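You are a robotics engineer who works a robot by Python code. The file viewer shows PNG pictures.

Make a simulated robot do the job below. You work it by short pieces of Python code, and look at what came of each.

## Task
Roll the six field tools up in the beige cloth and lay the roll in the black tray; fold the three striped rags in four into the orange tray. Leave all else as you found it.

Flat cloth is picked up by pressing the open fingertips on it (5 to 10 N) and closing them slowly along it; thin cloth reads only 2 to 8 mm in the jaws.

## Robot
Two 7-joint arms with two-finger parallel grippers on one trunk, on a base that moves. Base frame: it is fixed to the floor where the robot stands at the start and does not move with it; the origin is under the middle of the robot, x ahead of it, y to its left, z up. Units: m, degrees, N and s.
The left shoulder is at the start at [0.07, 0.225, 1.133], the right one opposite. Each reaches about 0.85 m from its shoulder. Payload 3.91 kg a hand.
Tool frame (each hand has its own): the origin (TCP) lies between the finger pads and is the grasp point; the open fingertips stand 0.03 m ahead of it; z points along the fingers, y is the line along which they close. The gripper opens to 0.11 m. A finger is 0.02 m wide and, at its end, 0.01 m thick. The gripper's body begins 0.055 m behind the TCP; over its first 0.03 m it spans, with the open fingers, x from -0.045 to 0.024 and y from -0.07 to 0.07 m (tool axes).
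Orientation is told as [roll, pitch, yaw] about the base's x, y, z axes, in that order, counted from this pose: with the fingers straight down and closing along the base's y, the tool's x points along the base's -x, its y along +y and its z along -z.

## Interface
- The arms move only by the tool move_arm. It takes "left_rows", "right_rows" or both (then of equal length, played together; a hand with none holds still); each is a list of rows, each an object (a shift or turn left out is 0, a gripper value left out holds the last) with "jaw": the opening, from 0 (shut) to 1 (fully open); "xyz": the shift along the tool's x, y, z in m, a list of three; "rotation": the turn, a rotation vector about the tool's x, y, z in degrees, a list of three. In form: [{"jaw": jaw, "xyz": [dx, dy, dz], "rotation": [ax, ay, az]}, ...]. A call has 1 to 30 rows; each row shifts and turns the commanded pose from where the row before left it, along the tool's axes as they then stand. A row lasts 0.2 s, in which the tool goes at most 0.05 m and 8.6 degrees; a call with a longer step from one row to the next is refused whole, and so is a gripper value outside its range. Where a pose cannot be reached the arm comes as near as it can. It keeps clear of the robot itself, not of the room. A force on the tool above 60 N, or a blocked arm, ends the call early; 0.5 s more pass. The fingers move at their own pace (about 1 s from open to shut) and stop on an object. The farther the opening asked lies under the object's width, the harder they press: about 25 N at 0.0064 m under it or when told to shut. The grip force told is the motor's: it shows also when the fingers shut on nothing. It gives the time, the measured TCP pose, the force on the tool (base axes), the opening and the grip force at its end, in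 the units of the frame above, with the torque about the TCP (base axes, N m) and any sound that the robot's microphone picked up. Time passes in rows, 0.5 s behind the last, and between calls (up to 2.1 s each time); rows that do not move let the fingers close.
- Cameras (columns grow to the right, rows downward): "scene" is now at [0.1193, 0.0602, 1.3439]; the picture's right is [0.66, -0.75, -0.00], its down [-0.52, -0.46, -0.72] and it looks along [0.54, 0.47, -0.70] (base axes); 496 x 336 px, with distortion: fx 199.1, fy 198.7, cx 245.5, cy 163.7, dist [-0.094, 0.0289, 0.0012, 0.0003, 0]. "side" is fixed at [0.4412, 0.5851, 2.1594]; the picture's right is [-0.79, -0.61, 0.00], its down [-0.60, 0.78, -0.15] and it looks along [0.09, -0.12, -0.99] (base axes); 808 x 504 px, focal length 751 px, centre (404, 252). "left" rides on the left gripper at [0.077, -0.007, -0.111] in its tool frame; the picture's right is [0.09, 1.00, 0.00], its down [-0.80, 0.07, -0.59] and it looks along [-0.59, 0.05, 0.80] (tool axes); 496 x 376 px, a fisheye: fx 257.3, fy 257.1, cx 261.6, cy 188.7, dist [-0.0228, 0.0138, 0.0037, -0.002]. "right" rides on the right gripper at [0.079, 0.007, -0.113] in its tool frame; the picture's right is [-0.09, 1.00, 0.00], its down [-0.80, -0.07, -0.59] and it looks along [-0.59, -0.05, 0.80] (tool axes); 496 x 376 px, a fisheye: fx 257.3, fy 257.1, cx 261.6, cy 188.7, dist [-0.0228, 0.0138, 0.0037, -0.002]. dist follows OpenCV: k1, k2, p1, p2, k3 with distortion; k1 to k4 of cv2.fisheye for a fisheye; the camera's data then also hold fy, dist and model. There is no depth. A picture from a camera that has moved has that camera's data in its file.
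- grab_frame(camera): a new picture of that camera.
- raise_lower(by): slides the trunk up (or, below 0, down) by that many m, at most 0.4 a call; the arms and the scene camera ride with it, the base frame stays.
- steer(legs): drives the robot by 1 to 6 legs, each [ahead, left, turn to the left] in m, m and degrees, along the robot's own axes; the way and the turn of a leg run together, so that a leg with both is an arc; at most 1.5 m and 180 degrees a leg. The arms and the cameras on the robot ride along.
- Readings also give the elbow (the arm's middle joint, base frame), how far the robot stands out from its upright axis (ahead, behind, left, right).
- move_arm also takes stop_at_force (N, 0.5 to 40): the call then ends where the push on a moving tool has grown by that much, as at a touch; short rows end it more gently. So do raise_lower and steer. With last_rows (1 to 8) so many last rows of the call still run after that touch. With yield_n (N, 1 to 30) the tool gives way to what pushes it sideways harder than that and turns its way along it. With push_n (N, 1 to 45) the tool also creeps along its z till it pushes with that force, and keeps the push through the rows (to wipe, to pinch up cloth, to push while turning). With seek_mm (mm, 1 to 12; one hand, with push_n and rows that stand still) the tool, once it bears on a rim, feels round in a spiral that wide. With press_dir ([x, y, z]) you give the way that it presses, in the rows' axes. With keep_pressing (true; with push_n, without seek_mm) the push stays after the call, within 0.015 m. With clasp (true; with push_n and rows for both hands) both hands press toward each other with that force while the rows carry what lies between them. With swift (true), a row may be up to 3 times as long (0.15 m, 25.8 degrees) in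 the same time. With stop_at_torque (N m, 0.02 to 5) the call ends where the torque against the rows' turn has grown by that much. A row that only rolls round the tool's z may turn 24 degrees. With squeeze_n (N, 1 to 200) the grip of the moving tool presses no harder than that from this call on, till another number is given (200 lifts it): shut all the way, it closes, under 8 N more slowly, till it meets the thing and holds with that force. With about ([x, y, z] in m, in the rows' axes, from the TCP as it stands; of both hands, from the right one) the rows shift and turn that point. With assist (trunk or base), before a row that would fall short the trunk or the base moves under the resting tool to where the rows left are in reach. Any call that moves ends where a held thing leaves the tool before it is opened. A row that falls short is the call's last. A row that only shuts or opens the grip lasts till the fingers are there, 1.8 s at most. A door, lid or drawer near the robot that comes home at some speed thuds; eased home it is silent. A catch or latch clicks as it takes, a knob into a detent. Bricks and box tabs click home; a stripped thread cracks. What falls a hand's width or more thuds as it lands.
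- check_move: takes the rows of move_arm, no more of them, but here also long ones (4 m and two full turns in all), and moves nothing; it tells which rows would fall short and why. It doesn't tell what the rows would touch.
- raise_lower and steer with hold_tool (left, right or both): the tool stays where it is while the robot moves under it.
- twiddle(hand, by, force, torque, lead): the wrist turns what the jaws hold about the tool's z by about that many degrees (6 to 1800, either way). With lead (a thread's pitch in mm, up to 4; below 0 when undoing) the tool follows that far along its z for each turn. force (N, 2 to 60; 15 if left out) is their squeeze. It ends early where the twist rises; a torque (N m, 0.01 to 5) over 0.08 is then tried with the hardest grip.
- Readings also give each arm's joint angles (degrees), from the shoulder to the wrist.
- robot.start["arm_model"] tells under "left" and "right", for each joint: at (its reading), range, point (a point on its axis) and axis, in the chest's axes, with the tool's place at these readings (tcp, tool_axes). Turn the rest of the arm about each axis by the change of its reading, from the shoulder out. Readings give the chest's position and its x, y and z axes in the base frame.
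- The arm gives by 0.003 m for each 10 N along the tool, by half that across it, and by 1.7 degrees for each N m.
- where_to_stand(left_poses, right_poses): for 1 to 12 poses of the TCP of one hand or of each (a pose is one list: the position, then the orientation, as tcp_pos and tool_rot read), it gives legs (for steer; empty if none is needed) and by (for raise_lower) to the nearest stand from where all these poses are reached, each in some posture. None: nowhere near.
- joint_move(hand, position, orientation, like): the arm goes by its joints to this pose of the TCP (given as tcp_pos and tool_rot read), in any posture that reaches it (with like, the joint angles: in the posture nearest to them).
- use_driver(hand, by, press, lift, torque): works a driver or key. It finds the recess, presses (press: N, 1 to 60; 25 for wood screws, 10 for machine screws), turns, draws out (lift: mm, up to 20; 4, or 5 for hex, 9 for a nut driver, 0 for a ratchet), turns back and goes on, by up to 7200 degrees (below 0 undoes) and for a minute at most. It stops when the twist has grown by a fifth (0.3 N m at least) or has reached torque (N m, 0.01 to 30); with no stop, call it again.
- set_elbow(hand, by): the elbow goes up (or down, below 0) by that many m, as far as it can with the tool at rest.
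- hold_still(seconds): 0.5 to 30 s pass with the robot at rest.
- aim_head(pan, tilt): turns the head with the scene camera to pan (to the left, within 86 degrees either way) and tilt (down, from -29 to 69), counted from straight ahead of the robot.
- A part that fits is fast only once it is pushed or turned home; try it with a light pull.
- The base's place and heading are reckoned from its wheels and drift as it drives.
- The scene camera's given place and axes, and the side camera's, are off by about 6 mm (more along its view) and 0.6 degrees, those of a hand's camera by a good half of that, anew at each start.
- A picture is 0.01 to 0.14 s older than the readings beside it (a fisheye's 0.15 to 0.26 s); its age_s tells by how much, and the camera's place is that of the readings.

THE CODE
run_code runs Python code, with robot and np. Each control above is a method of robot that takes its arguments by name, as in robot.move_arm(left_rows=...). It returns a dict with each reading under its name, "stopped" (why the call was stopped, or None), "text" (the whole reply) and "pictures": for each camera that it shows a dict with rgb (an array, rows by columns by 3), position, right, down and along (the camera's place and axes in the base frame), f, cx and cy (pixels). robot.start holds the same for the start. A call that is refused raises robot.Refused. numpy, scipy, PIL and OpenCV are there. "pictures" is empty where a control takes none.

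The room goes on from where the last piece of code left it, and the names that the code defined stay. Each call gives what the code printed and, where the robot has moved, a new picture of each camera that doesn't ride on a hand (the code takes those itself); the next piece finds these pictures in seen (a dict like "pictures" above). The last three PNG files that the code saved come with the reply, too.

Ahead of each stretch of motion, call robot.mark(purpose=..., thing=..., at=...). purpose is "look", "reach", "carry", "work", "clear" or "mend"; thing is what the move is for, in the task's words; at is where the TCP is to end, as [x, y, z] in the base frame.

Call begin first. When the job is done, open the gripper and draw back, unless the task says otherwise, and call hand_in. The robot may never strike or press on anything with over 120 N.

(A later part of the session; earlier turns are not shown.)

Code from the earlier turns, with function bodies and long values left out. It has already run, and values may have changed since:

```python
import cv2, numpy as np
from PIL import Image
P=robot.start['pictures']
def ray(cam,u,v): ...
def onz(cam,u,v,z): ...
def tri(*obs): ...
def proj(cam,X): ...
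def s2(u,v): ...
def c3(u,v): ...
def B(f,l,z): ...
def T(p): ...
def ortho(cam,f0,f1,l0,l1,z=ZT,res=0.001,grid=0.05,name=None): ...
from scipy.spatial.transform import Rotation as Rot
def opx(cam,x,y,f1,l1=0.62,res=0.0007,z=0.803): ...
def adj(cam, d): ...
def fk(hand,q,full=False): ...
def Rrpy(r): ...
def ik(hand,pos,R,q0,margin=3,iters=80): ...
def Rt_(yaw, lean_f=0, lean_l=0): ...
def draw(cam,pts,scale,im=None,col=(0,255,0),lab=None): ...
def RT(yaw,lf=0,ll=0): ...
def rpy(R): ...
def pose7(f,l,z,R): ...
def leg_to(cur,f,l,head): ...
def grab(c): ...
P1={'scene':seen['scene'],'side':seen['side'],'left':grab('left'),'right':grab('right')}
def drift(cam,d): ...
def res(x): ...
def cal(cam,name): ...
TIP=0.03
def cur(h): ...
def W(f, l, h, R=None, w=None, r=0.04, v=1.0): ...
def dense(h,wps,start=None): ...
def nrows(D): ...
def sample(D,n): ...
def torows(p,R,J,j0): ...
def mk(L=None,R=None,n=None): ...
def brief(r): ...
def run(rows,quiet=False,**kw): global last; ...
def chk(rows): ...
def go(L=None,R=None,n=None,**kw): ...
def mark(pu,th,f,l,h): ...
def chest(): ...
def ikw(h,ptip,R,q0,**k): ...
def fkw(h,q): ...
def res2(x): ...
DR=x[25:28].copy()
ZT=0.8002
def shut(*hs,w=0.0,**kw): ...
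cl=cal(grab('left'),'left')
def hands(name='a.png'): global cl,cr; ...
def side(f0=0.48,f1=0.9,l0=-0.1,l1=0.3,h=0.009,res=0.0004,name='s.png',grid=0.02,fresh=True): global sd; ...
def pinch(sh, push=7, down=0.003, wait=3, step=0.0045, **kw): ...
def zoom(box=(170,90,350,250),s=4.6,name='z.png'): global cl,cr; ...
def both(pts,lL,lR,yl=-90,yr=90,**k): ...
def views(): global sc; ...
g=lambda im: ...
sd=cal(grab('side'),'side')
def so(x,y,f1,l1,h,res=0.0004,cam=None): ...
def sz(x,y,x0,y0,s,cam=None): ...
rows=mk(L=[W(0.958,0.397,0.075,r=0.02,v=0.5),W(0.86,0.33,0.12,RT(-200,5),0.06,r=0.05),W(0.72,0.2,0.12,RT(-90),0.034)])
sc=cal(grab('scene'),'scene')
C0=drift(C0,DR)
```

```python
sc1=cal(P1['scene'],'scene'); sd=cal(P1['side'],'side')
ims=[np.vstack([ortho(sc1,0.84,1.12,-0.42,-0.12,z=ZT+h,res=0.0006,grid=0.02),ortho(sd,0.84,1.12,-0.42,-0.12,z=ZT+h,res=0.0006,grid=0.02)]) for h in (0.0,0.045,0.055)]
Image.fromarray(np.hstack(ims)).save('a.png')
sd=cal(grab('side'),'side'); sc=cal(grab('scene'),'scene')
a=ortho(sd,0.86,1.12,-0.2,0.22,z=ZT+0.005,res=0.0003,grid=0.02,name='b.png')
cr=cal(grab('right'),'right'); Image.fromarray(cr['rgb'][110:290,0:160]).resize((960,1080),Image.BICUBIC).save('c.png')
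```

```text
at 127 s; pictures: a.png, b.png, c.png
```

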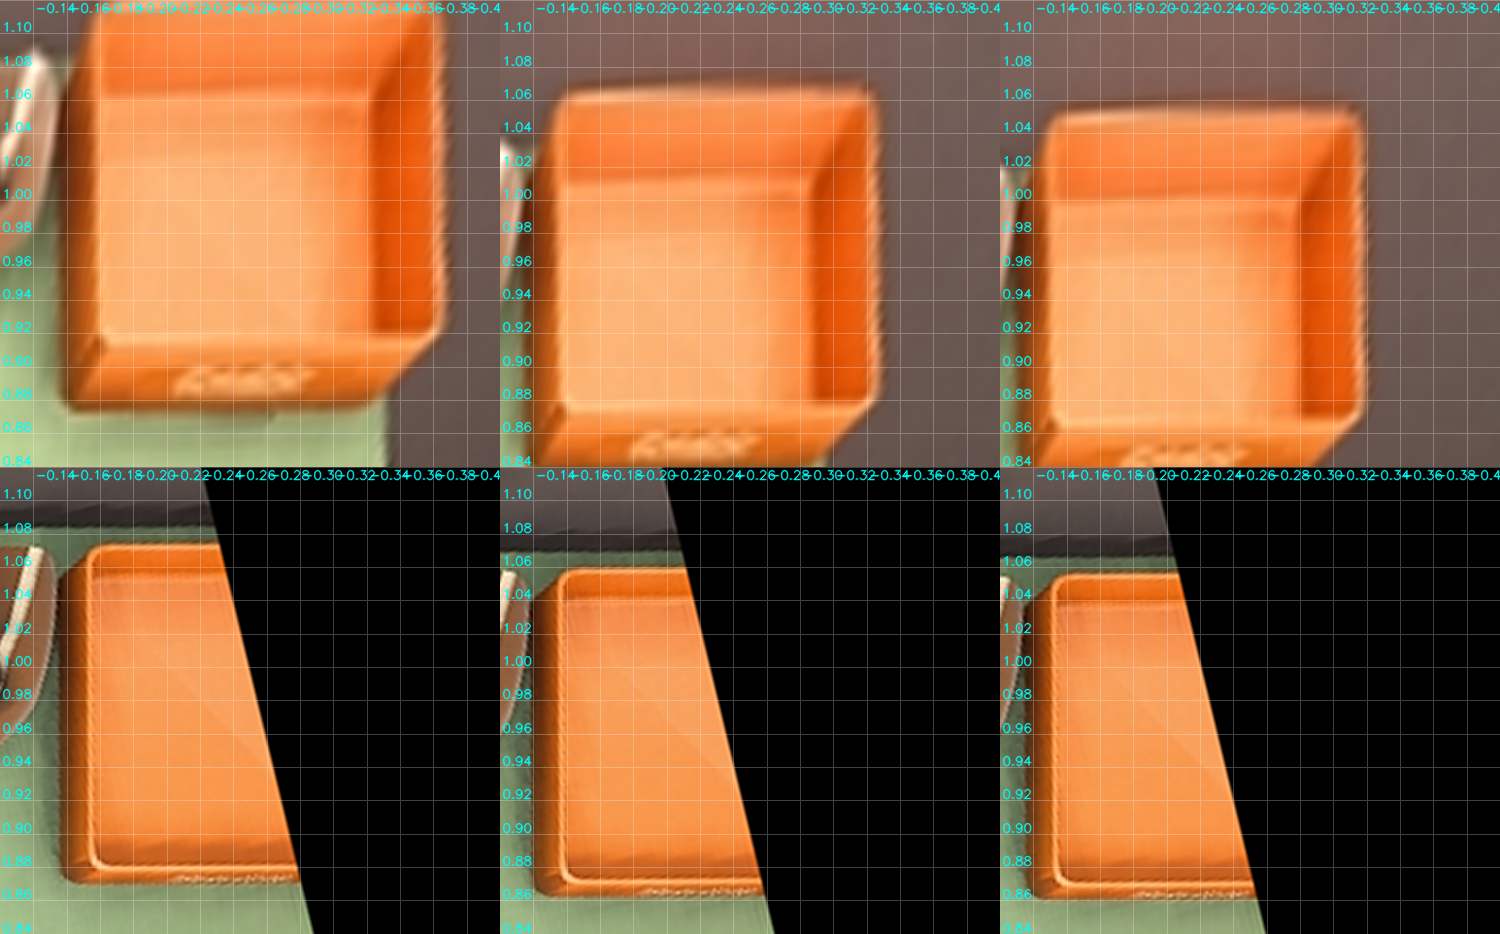

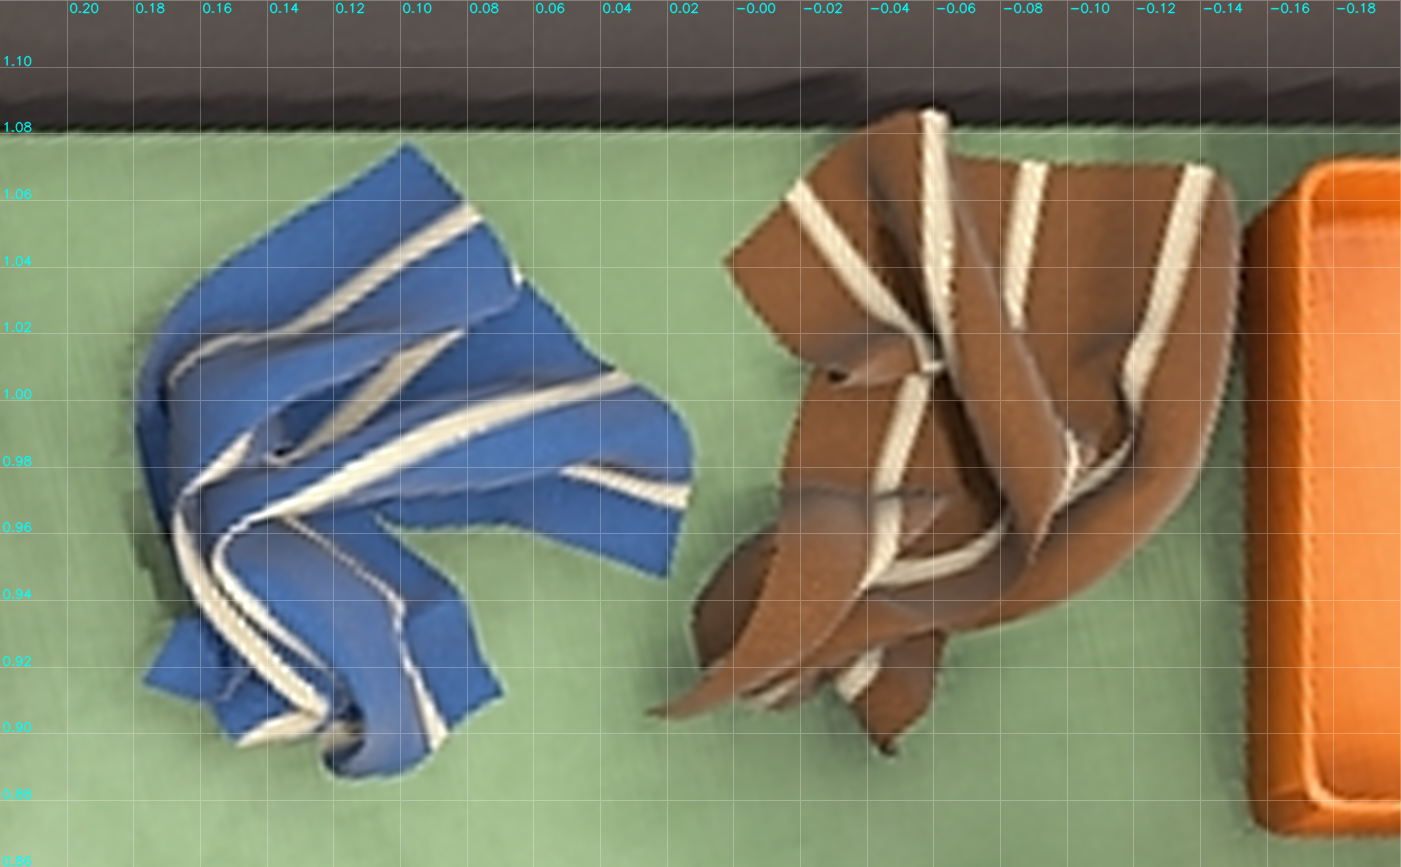

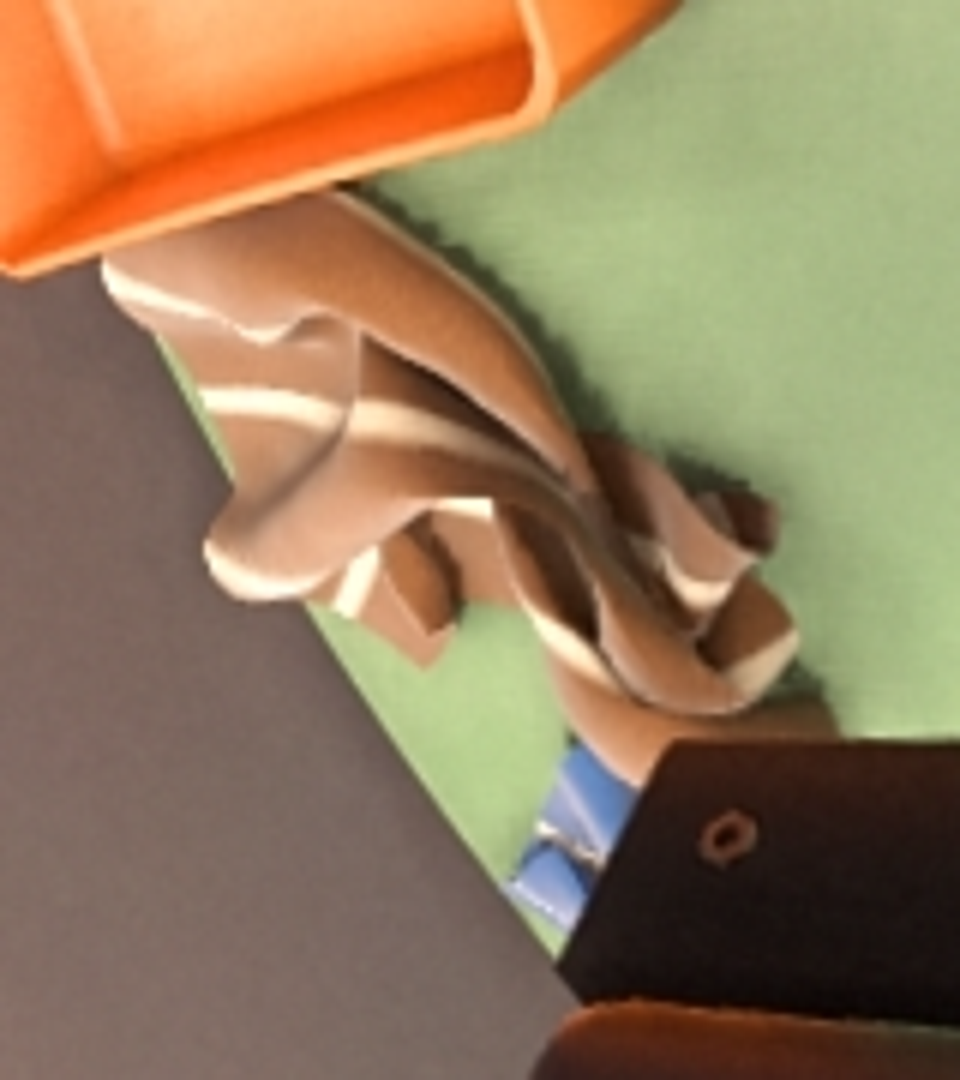

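```python
def ik_stand(h,f,l,hh,R,st,H,seed):
    Rz=Rot.from_euler('z',st[2],degrees=True).as_matrix()
    p=Rz.T@(np.array([f,l,ZT+hh])-TIP*R[:,2]-np.array([st[0],st[1],H]))-np.array([0.005,0,0])
    return ik(h,p,Rz.T@R,seed,margin=4)
tests=[('left',1.035,-0.202,0.15,Rt_(-90,30,-15)),('left',0.97,-0.202,0.08,Rt_(-90,17,-15)),('left',0.905,-0.202,0.012,Rt_(-90,0,-15)),('left',0.653,-0.085,0,Rt_(-90)),('left',0.915,0.165,0,Rt_(-90,0,-15)),
('right',1.035,-0.292,0.15,Rt_(90,30,15)),('right',0.905,-0.292,0.012,Rt_(90,0,15)),('right',0.653,-0.305,0,Rt_(90)),('right',0.915,0.075,0,Rt_(90,0,15)),('right',0.6,-0.1,0.14,Rt_(45))]
for st,H in (((0.31,0.0,-10),1.19),((0.32,-0.02,-12),1.19),((0.33,-0.02,-15),1.19),((0.33,-0.02,-10),1.17)):
    print(st,H,'leg gap',round(np.hypot(0.52-st[0],-0.32-st[1])-0.03-0.29,3))
    for t in tests:
        q,e=ik_stand(*t,st,H,[98,15,-118,80,-65,10,70]); print('  ',t[:4],np.round(q).astype(int),round(e,4))
```

```text
(0.31, 0.0, -10) 1.19 leg gap 0.063
   ('left', 1.035, -0.202, 0.15) [  98  -13 -117   32  -51   10   65] 0.0001
   ('left', 0.97, -0.202, 0.08) [  94  -11 -116   38  -54   14   68] 0.0003
   ('left', 0.905, -0.202, 0.012) [  86  -17 -121   26  -57   32   65] 0.0001
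   ('left', 0.653, -0.085, 0) [  92    7 -111  105  -70   -3  106] 0.0
   ('left', 0.915, 0.165, 0) [  97   44 -123   75  -52   22   46] 0.0001
   ('right', 1.035, -0.292, 0.15) [ 102   23 -119   51  -41   24   33] 0.0
   ('right', 0.905, -0.292, 0.012) [  93   16 -129   45  -55   41   29] 0.0001
   ('right', 0.653, -0.305, 0) [ 106   53 -130  118  -62   -3   51] 0.0
   ('right', 0.915, 0.075, 0) [  91  -19 -134   42  -37   38   73] 0.0332
   ('right', 0.6, -0.1, 0.14) [109  24 -96 131 -80  14 142] 0.0
(0.32, -0.02, -12) 1.19 leg gap 0.041
   ('left', 1.035, -0.202, 0.15) [ 101   -1 -114   49  -51    3   69] 0.0003
   ('left', 0.97, -0.202, 0.08) [  96    0 -113   53  -54    8   71] 0.0001
   ('left', 0.905, -0.202, 0.012) [  89   -3 -114   46  -57   22   69] 0.0
   ('left', 0.653, -0.085, 0) [  92   13 -112  111  -69   -5  109] 0.0
   ('left', 0.915, 0.165, 0) [  98   51 -125   80  -52   21   45] 0.0
   ('right', 1.035, -0.292, 0.15) [ 102   20 -118   54  -41   22   35] 0.0002
   ('right', 0.905, -0.292, 0.012) [  93   14 -127   48  -55   39   31] 0.0
   ('right', 0.653, -0.305, 0) [ 104   48 -128  119  -62   -4   55] 0.0002
   ('right', 0.915, 0.075, 0) [  90  -19 -126   45  -42   30   69] 0.0473
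   ('right', 0.6, -0.1, 0.14) [108  17 -95 129 -80  14 145] 0.0001
(0.33, -0.02, -15) 1.19 leg gap 0.035
   ('left', 1.035, -0.202, 0.15) [ 102    6 -114   58  -52   -1   72] 0.0001
   ('left', 0.97, -0.202, 0.08) [  97    7 -113   62  -54    5   75] 0.0
   ('left', 0.905, -0.202, 0.012) [  90    4 -113   56  -56   18   72] 0.0001
   ('left', 0.653, -0.085, 0) [  92   16 -112  115  -70   -7  113] 0.0001
   ('left', 0.915, 0.165, 0) [ 100   58 -126   86  -53   18   45] 0.0
   ('right', 1.035, -0.292, 0.15) [ 101   17 -117   53  -41   22   35] 0.0002
   ('right', 0.905, -0.292, 0.012) [  93   10 -127   47  -55   40   31] 0.0
   ('right', 0.653, -0.305, 0) [ 104   44 -127  118  -61   -4   55] 0.0001
   ('right', 0.915, 0.075, 0) [  85  -19 -114   44  -51   20   58] 0.0537
   ('right', 0.6, -0.1, 0.14) [107  14 -94 128 -80  14 145] 0.0001
(0.33, -0.02, -10) 1.17 leg gap 0.035
   ('left', 1.035, -0.202, 0.15) [ 103   -3 -113   49  -53    4   69] 0.0
   ('left', 0.97, -0.202, 0.08) [  98   -2 -112   54  -56    9   72] 0.0001
   ('left', 0.905, -0.202, 0.012) [  91   -5 -113   48  -58   22   70] 0.0
   ('left', 0.653, -0.085, 0) [  94   11 -109  113  -71   -3  111] 0.0001
   ('left', 0.915, 0.165, 0) [ 100   50 -124   82  -55   21   45] 0.0
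   ('right', 1.035, -0.292, 0.15) [ 105   27 -117   61  -43   19   36] 0.0001
   ('right', 0.905, -0.292, 0.012) [  97   22 -125   58  -57   35   33] 0.0002
   ('right', 0.653, -0.305, 0) [ 108   53 -127  124  -65   -4   56] 0.0
   ('right', 0.915, 0.075, 0) [  90  -19 -119   41  -51   28   62] 0.0233
   ('right', 0.6, -0.1, 0.14) [111  20 -93 133 -80  18 149] 0.0
at 127 s; pictures: none, as the robot has not moved
```

```python
mark('reach','blue striped rag',0.92,0.167,0.002)
rows=mk(L=[W(0.895,0.185,0.065,RT(-90,0,-18),0.03)],R=[W(0.84,-0.01,0.095,RT(90,0,10),0.03,r=0.05),W(0.895,0.06,0.065,RT(90,0,18),0.03)])
chk(rows); run(rows); hands()
a=ortho(cl,0.86,1.0,0.04,0.22,z=ZT+0.002,res=0.00022,grid=0.01);b=ortho(cr,0.86,1.0,-0.0,0.18,z=ZT+0.002,res=0.00022,grid=0.01)
Image.fromarray(np.hstack([a,b])).save('b.png')
```

```text
8 rows: every row is in reach
left tip f,l,h [0.8944 0.185  0.0645] rpy [  0.  -18.3 -90. ] F [-0.8  0.9  0.4] open 0.0301 grip 0.0 q [  98   13 -120   56  -55   34   51]
right tip f,l,h [0.8949 0.0595 0.0653] rpy [ -0.1 -18.1  89.8] F [-0.3  1.2 -0.6] open 0.0301 grip 0.0 q [  99   15 -120   60  -54   33   54]
t 130.0 chest z 1.1908 stopped None ["left joints allow a turn about the tool's z of: [250.0, -140.0]", "right joints allow a turn about the tool's z of: [140.0, -250.0]"]
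at 130 s; pictures: scene, side, a.png, b.png
```

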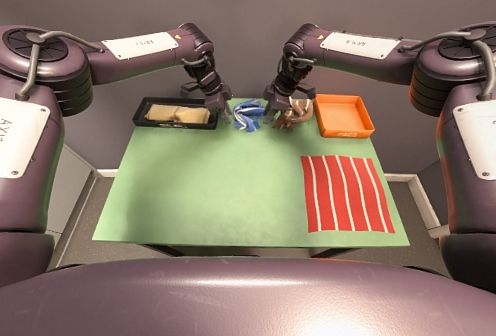

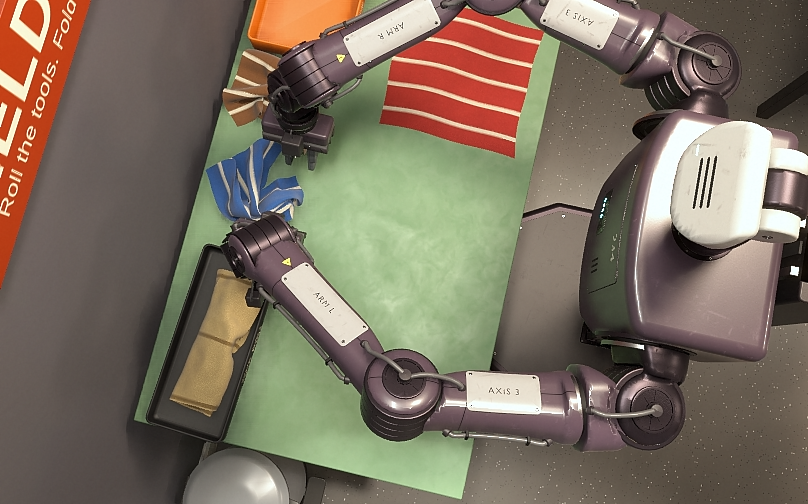

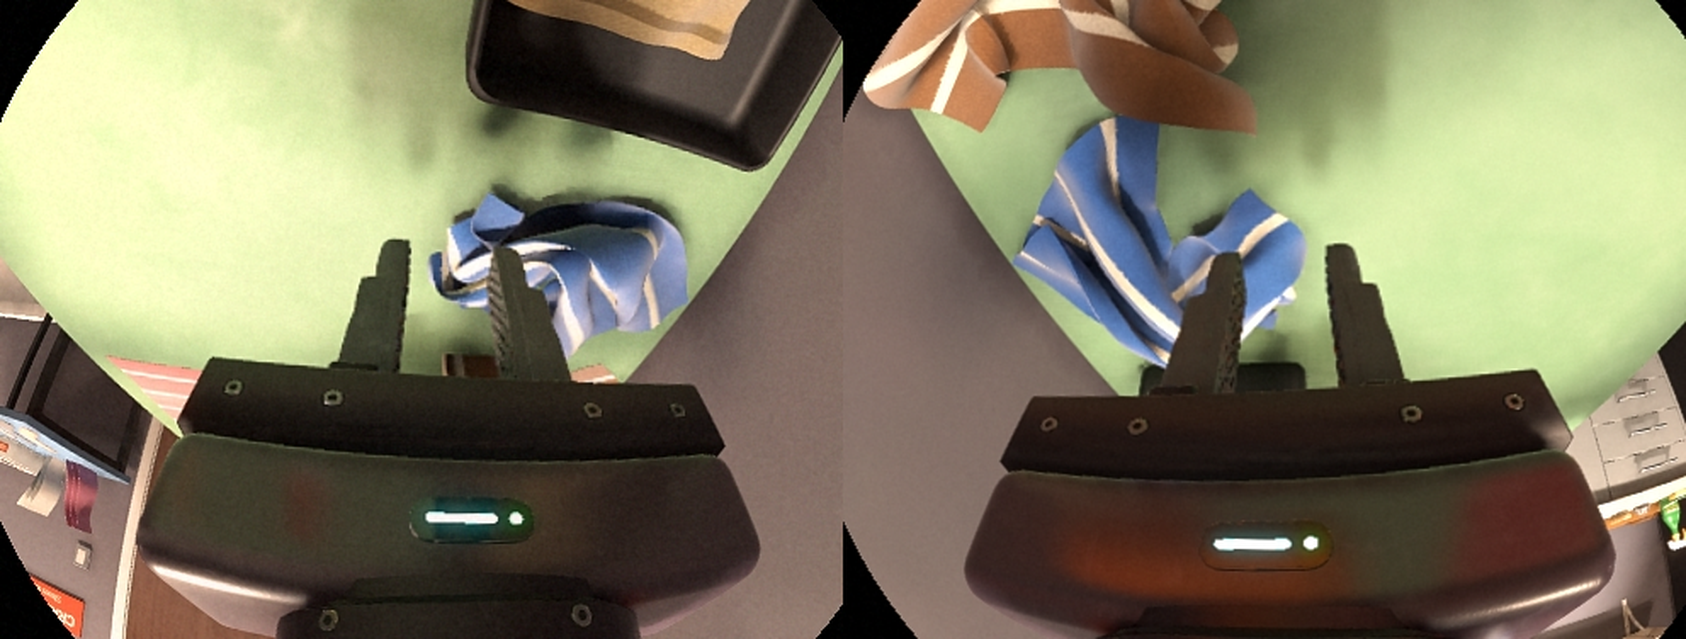

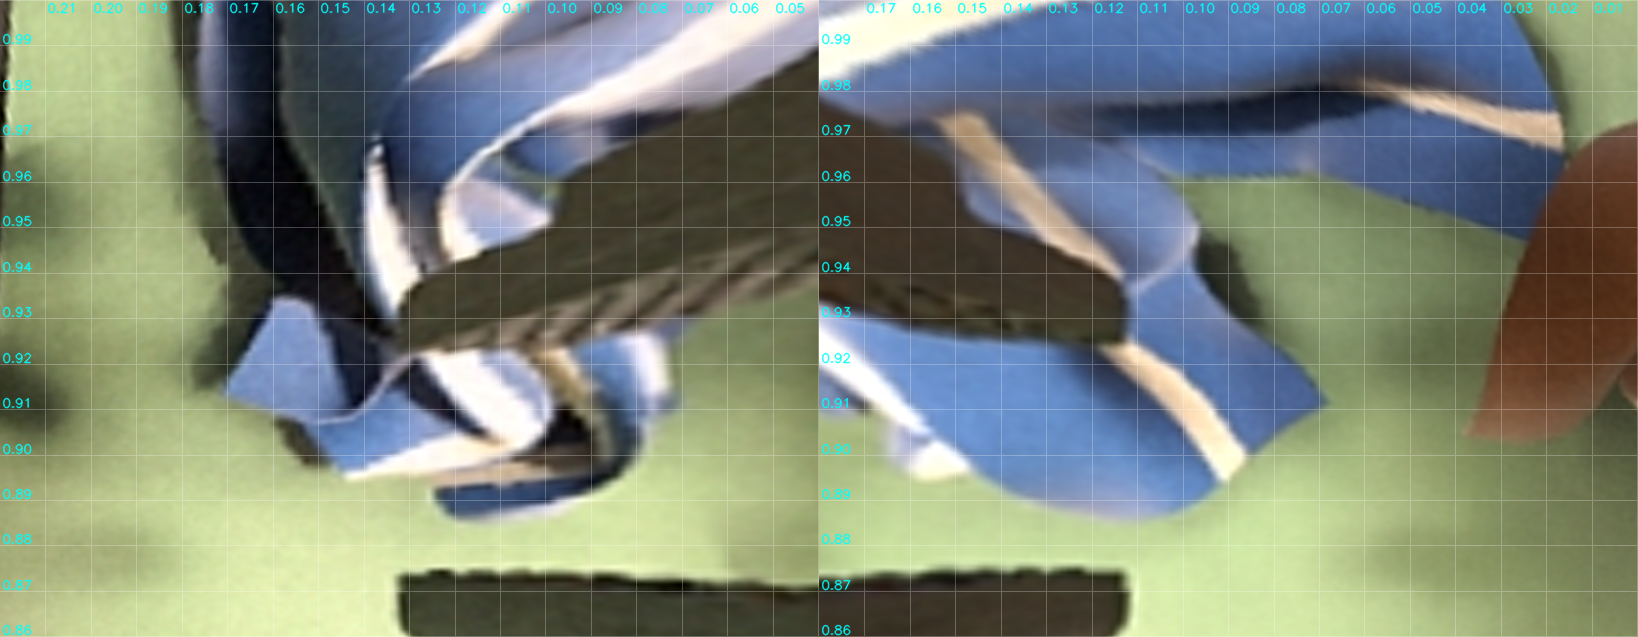

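```python
for tl,tr in ((-20,4),(-22,8),(-22,12)):
    rows=mk(L=[W(0.921,0.173,0.04,RT(-90,0,tl),0.034,r=0.015),W(0.921,0.172,0.007,v=0.5)],R=[W(0.913,0.083,0.04,RT(90,0,tr),0.026,r=0.015),W(0.913,0.084,0.006,v=0.5)]); print(tl,tr); chk(rows)
```

```text
-20 4
5 rows: every row is in reach
-22 8
5 rows: every row is in reach
-22 12
4 rows: every row is in reach
at 130 s; pictures: scene, side
```

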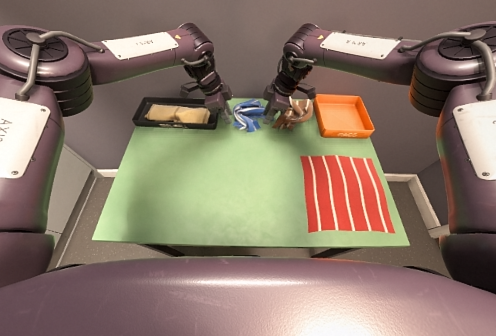

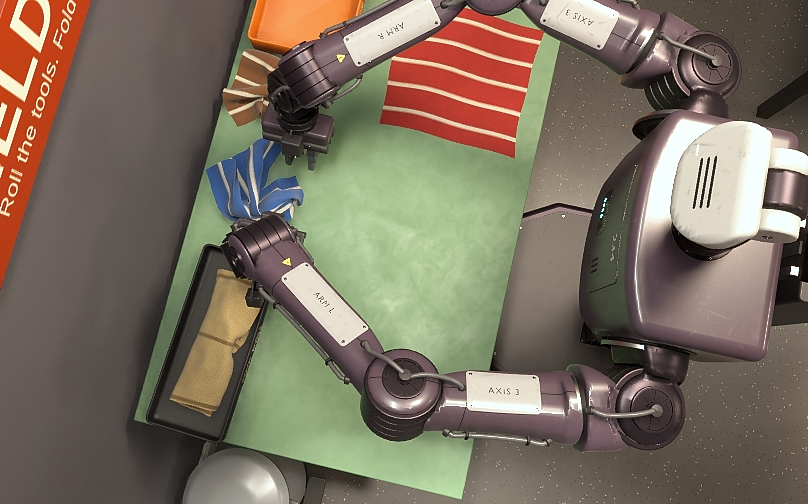

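```python
go(L=[W(0.921,0.173,0.04,RT(-90,0,-20),0.034,r=0.015),W(0.921,0.172,0.007,v=0.5)],R=[W(0.913,0.083,0.04,RT(90,0,4),0.026,r=0.015),W(0.913,0.084,0.006,v=0.5)])
zoom((160,70,360,250),4.2)
```

```text
left tip f,l,h [0.9212 0.172  0.0066] rpy [ -0.2 -19.8 -89.6] F [-0.8  1.   0.7] open 0.0342 grip 0.1 q [  89    2 -125   36  -50   41   48]
right tip f,l,h [0.913  0.0835 0.0054] rpy [-0.  -4.  90.3] F [-0.   1.9 -0.3] open 0.0262 grip 0.1 q [  90   -9 -136   31  -58   41   53]
t 132.1 chest z 1.1908 stopped None ["left joints allow a turn about the tool's z of: [240.0, -140.0]", "right joints allow a turn about the tool's z of: [130.0, -240.0]"]
at 132 s; pictures: scene, side, z.png
```

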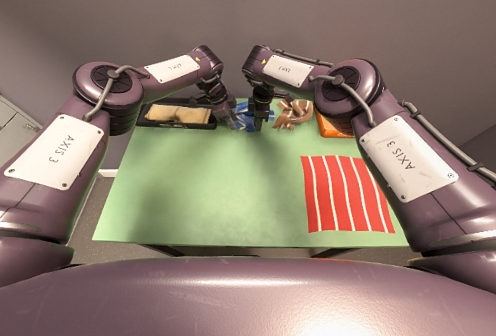

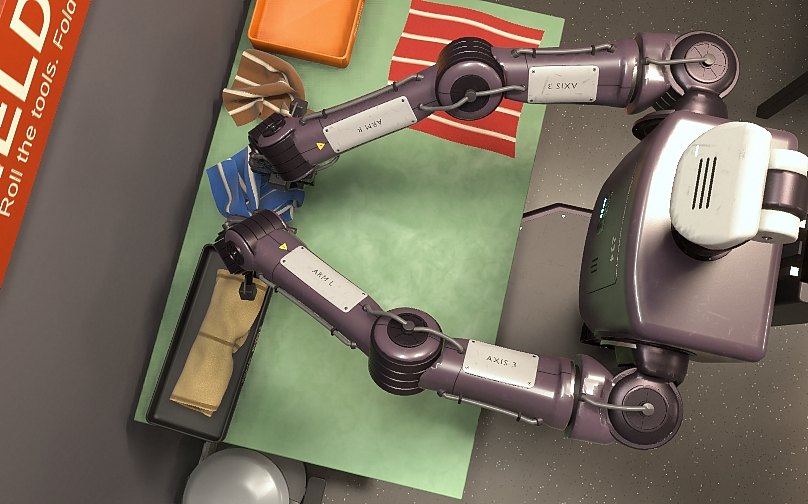

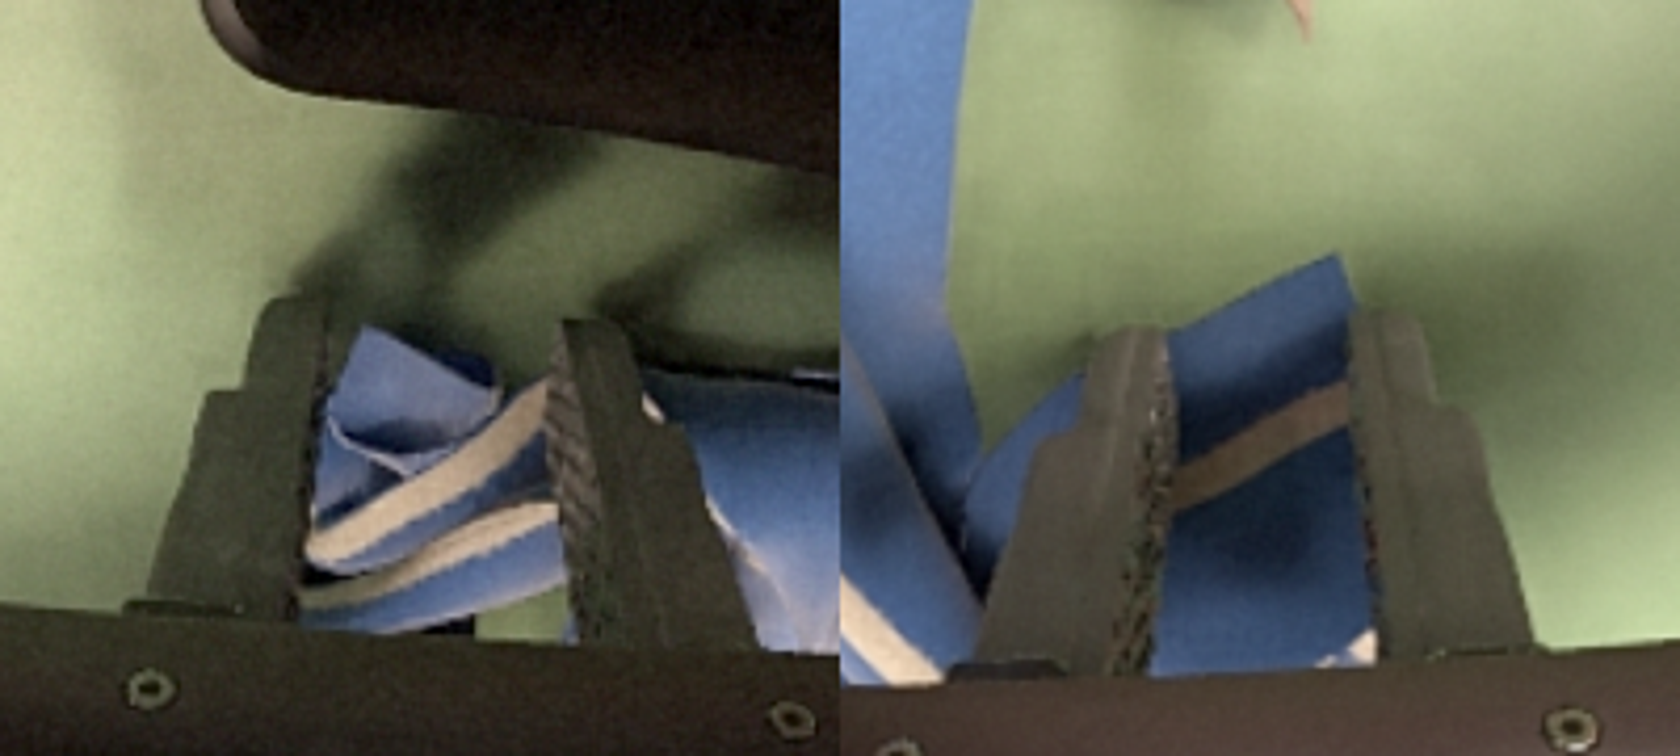

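```python
mark('work','blue striped rag',0.92,0.172,0.002)
pinch({'left':-0.2,'right':0},push=6,down=0.003,step=0.006); zoom((160,70,360,250),4.2)
```

```text
left tip f,l,h [0.9176 0.1698 0.003 ] rpy [ -0.1 -20.2 -89.8] F [-0.6  2.3  5.9] open 0.0026 grip 5.4 q [  88    3 -124   36  -50   40   48]
right tip f,l,h [0.9126 0.0848 0.0011] rpy [ 0.  -3.9 90.4] F [-0.6  1.6  6.3] open 0.0 grip 19.4 q [  89  -10 -137   29  -57   42   53]
t 140.7 chest z 1.1908 stopped None ["left joints allow a turn about the tool's z of: [240.0, -140.0]", "right joints allow a turn about the tool's z of: [130.0, -240.0]"]
at 141 s; pictures: scene, side, z.png
```

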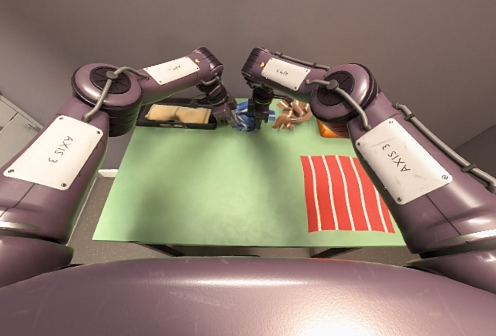

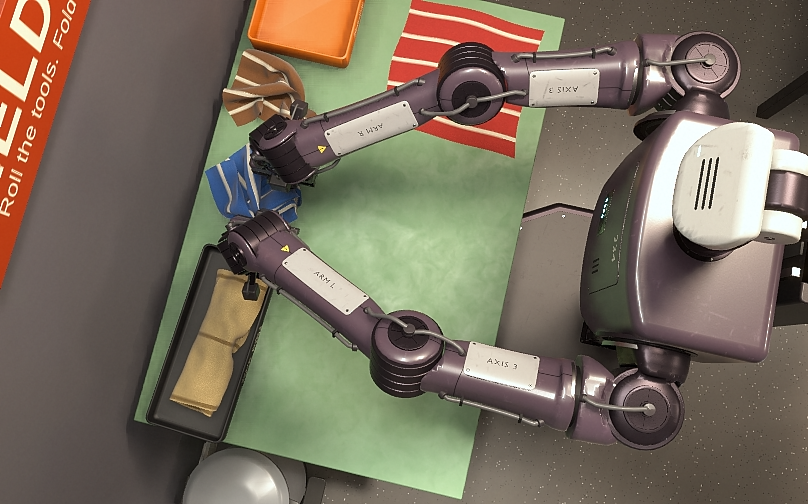

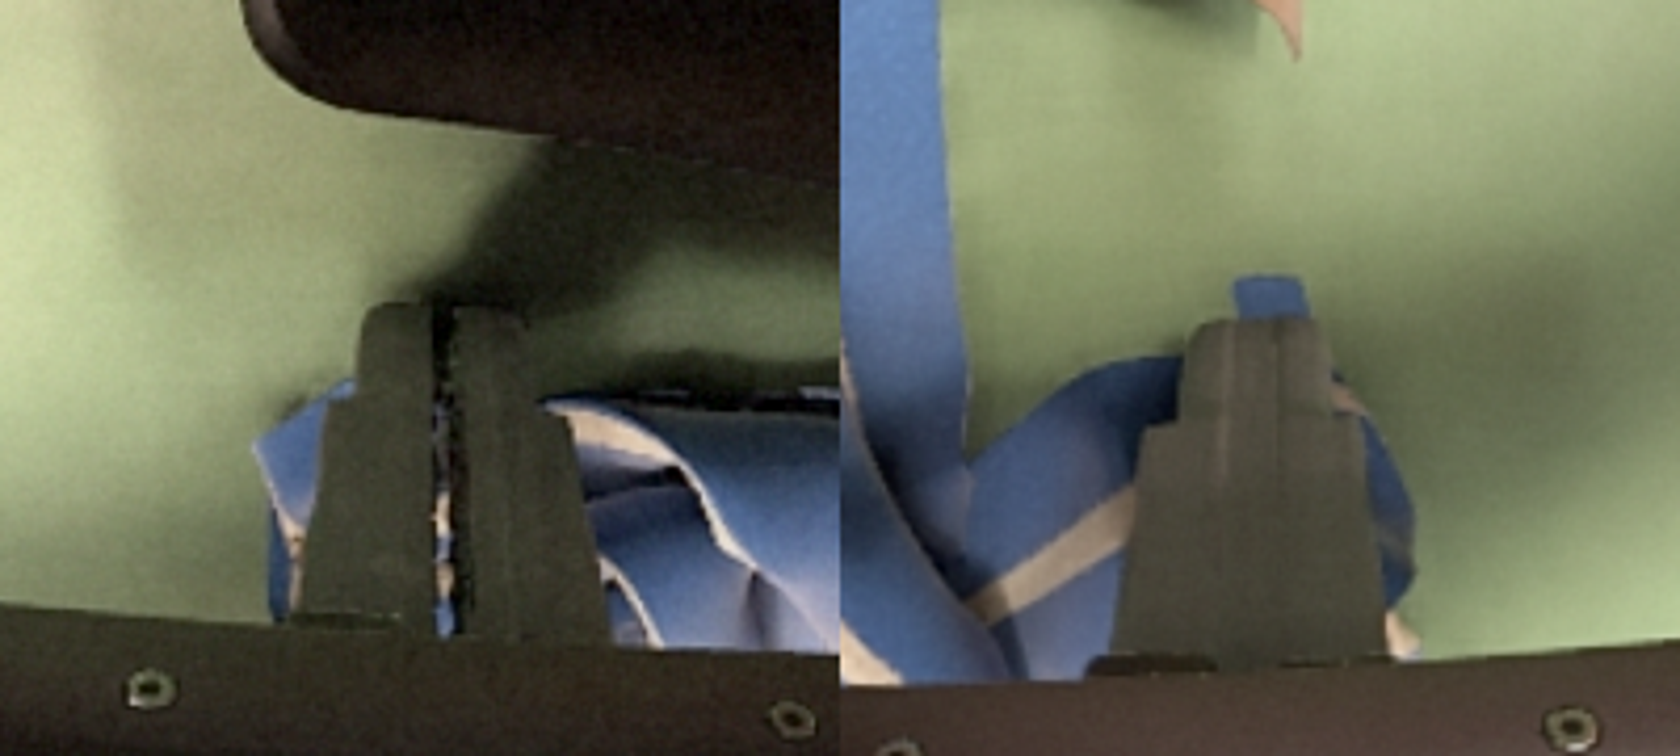

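```python
mark('work','blue striped rag',0.82,0.225,0.035)
rows=mk(L=[W(0.905,0.18,0.03,r=0.02,v=0.5),W(0.82,0.225,0.035,RT(-90,0,-8),v=0.6)])
n=len(rows['left_rows']); rr=mk(R=[W(0.9126,0.083,0.03,None,0.034,v=0.5)])['right_rows']
rows={'left_rows':rows['left_rows']+[{}]*(len(rr)-2),'right_rows':[{}]*(n-2)+rr}
run(rows,squeeze_n=25); hands()
side(0.76,1.1,-0.1,0.32,h=0.005);
ortho(cr,0.84,0.98,0.02,0.18,z=ZT+0.002,res=0.0002,grid=0.01,name='b.png');
```

```text
left tip f,l,h [0.8202 0.2246 0.0333] rpy [  0.   -8.  -89.9] F [-1.7 -0.1  0.7] open 0.0026 grip 5.9 q [  99   23 -117   79  -61   17   57]
right tip f,l,h [0.9125 0.0833 0.0267] rpy [ 0.3 -3.7 90.5] F [-0.4  1.6 -1.2] open 0.0339 grip 0.1 q [  93   -8 -135   33  -60   41   52]
t 143.4 chest z 1.1908 stopped None ["left joints allow a turn about the tool's z of: [240.0, -130.0]", "right joints allow a turn about the tool's z of: [130.0, -240.0]"]
at 143 s; pictures: scene, side, a.png, s.png, b.png
```

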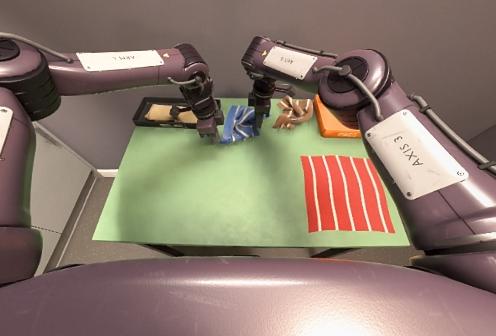

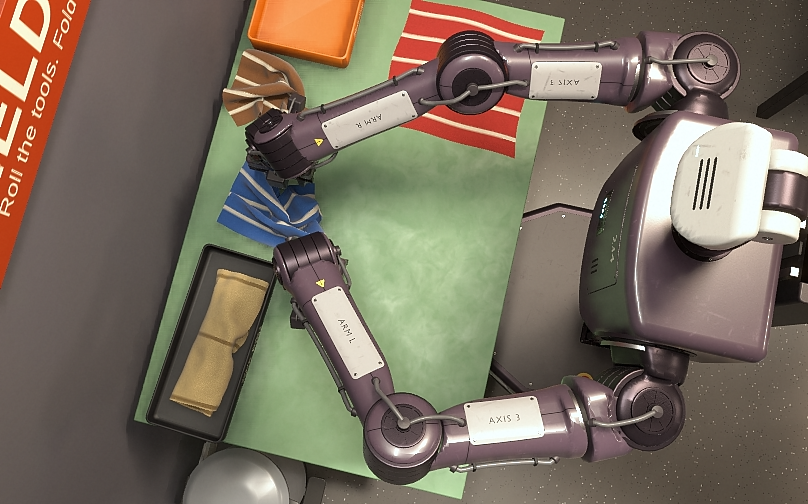

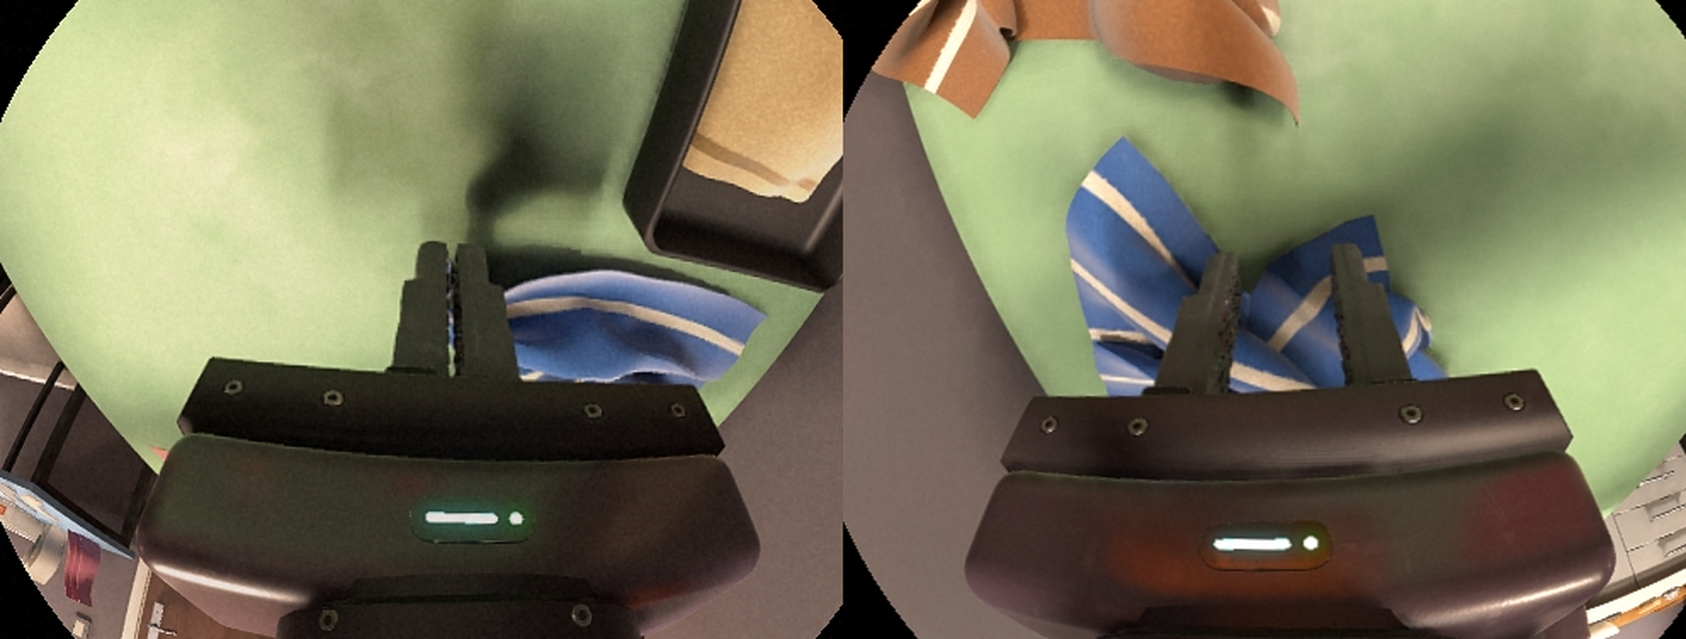

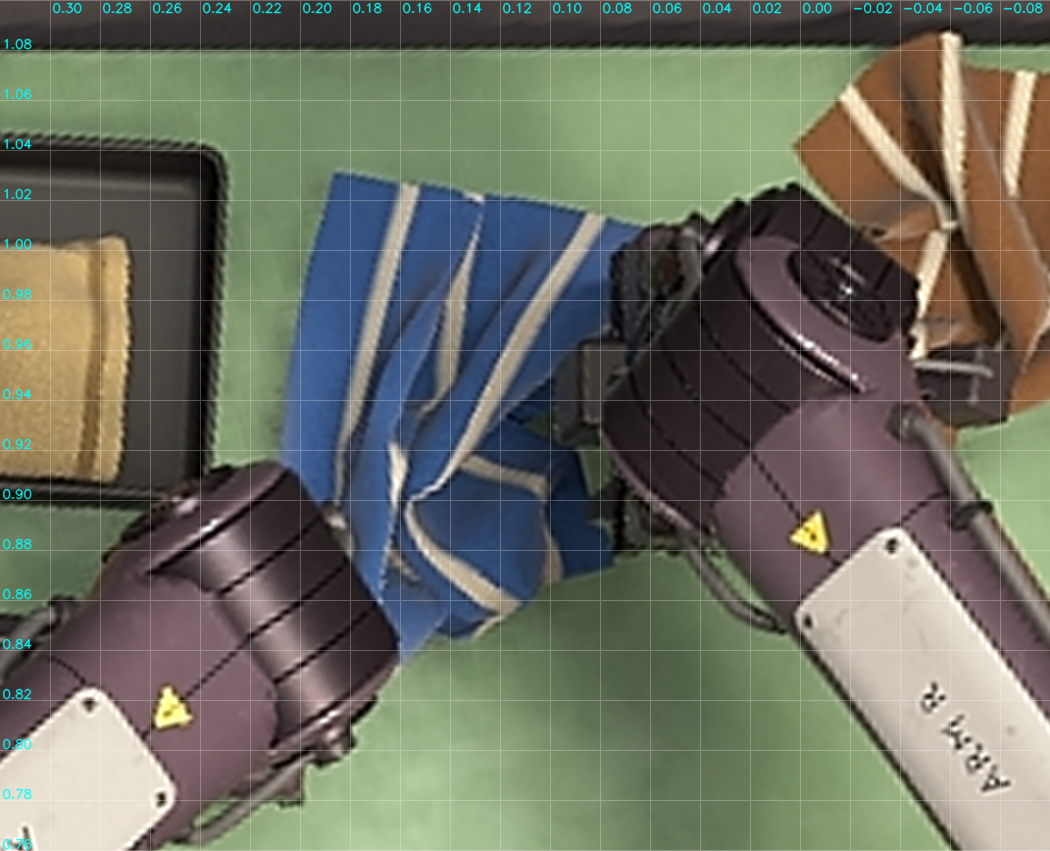

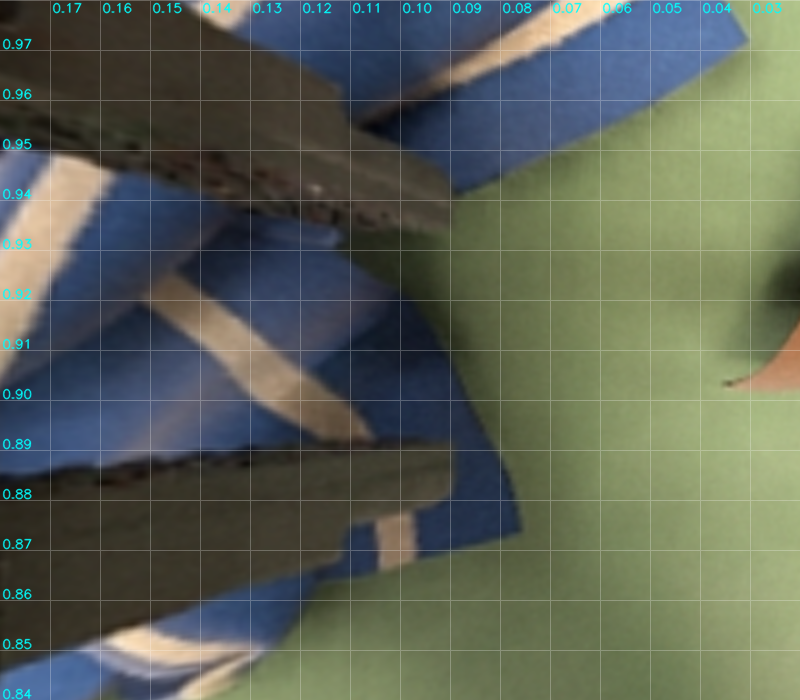

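```python
mark('mend','blue striped rag',0.892,0.100,0.002)
go(R=[W(0.8925,0.099,0.028,RT(103),0.031,r=0.01,v=0.6),W(0.8925,0.100,0.006,v=0.5)]); zoom((160,70,360,250),4.2,'y.png')
pinch({'right':0},push=7,squeeze_n=25); zoom((160,70,360,250),4.2)
```

```text
left tip f,l,h [0.8205 0.2244 0.0335] rpy [  0.   -8.  -89.9] F [-1.4  0.4  0.6] open 0.0026 grip 6.0 q [ 100   22 -119   79  -60   18   58]
right tip f,l,h [0.893  0.0998 0.0069] rpy [ -0.4  -0.1 102.7] F [-0.8  1.4  0.3] open 0.031 grip 0.0 q [  93  -10 -134   37  -61   36   45]
t 145.6 chest z 1.1901 stopped None ["right joints allow a turn about the tool's z of: [140.0, -230.0]"]
left tip f,l,h [0.8203 0.2243 0.0336] rpy [  0.   -8.  -89.9] F [-0.3 -0.1  0.6] open 0.0026 grip 5.8 q [ 100   22 -119   79  -60   18   58]
right tip f,l,h [0.8931 0.1002 0.0008] rpy [ -0.2  -0.4 102.7] F [0.6 1.3 6.9] open 0.0 grip 19.3 q [  91  -11 -135   35  -60   37   44]
t 149.1 chest z 1.1901 stopped None ["right joints allow a turn about the tool's z of: [120.0, -230.0]"]
at 149 s; pictures: scene, side, y.png, z.png
```

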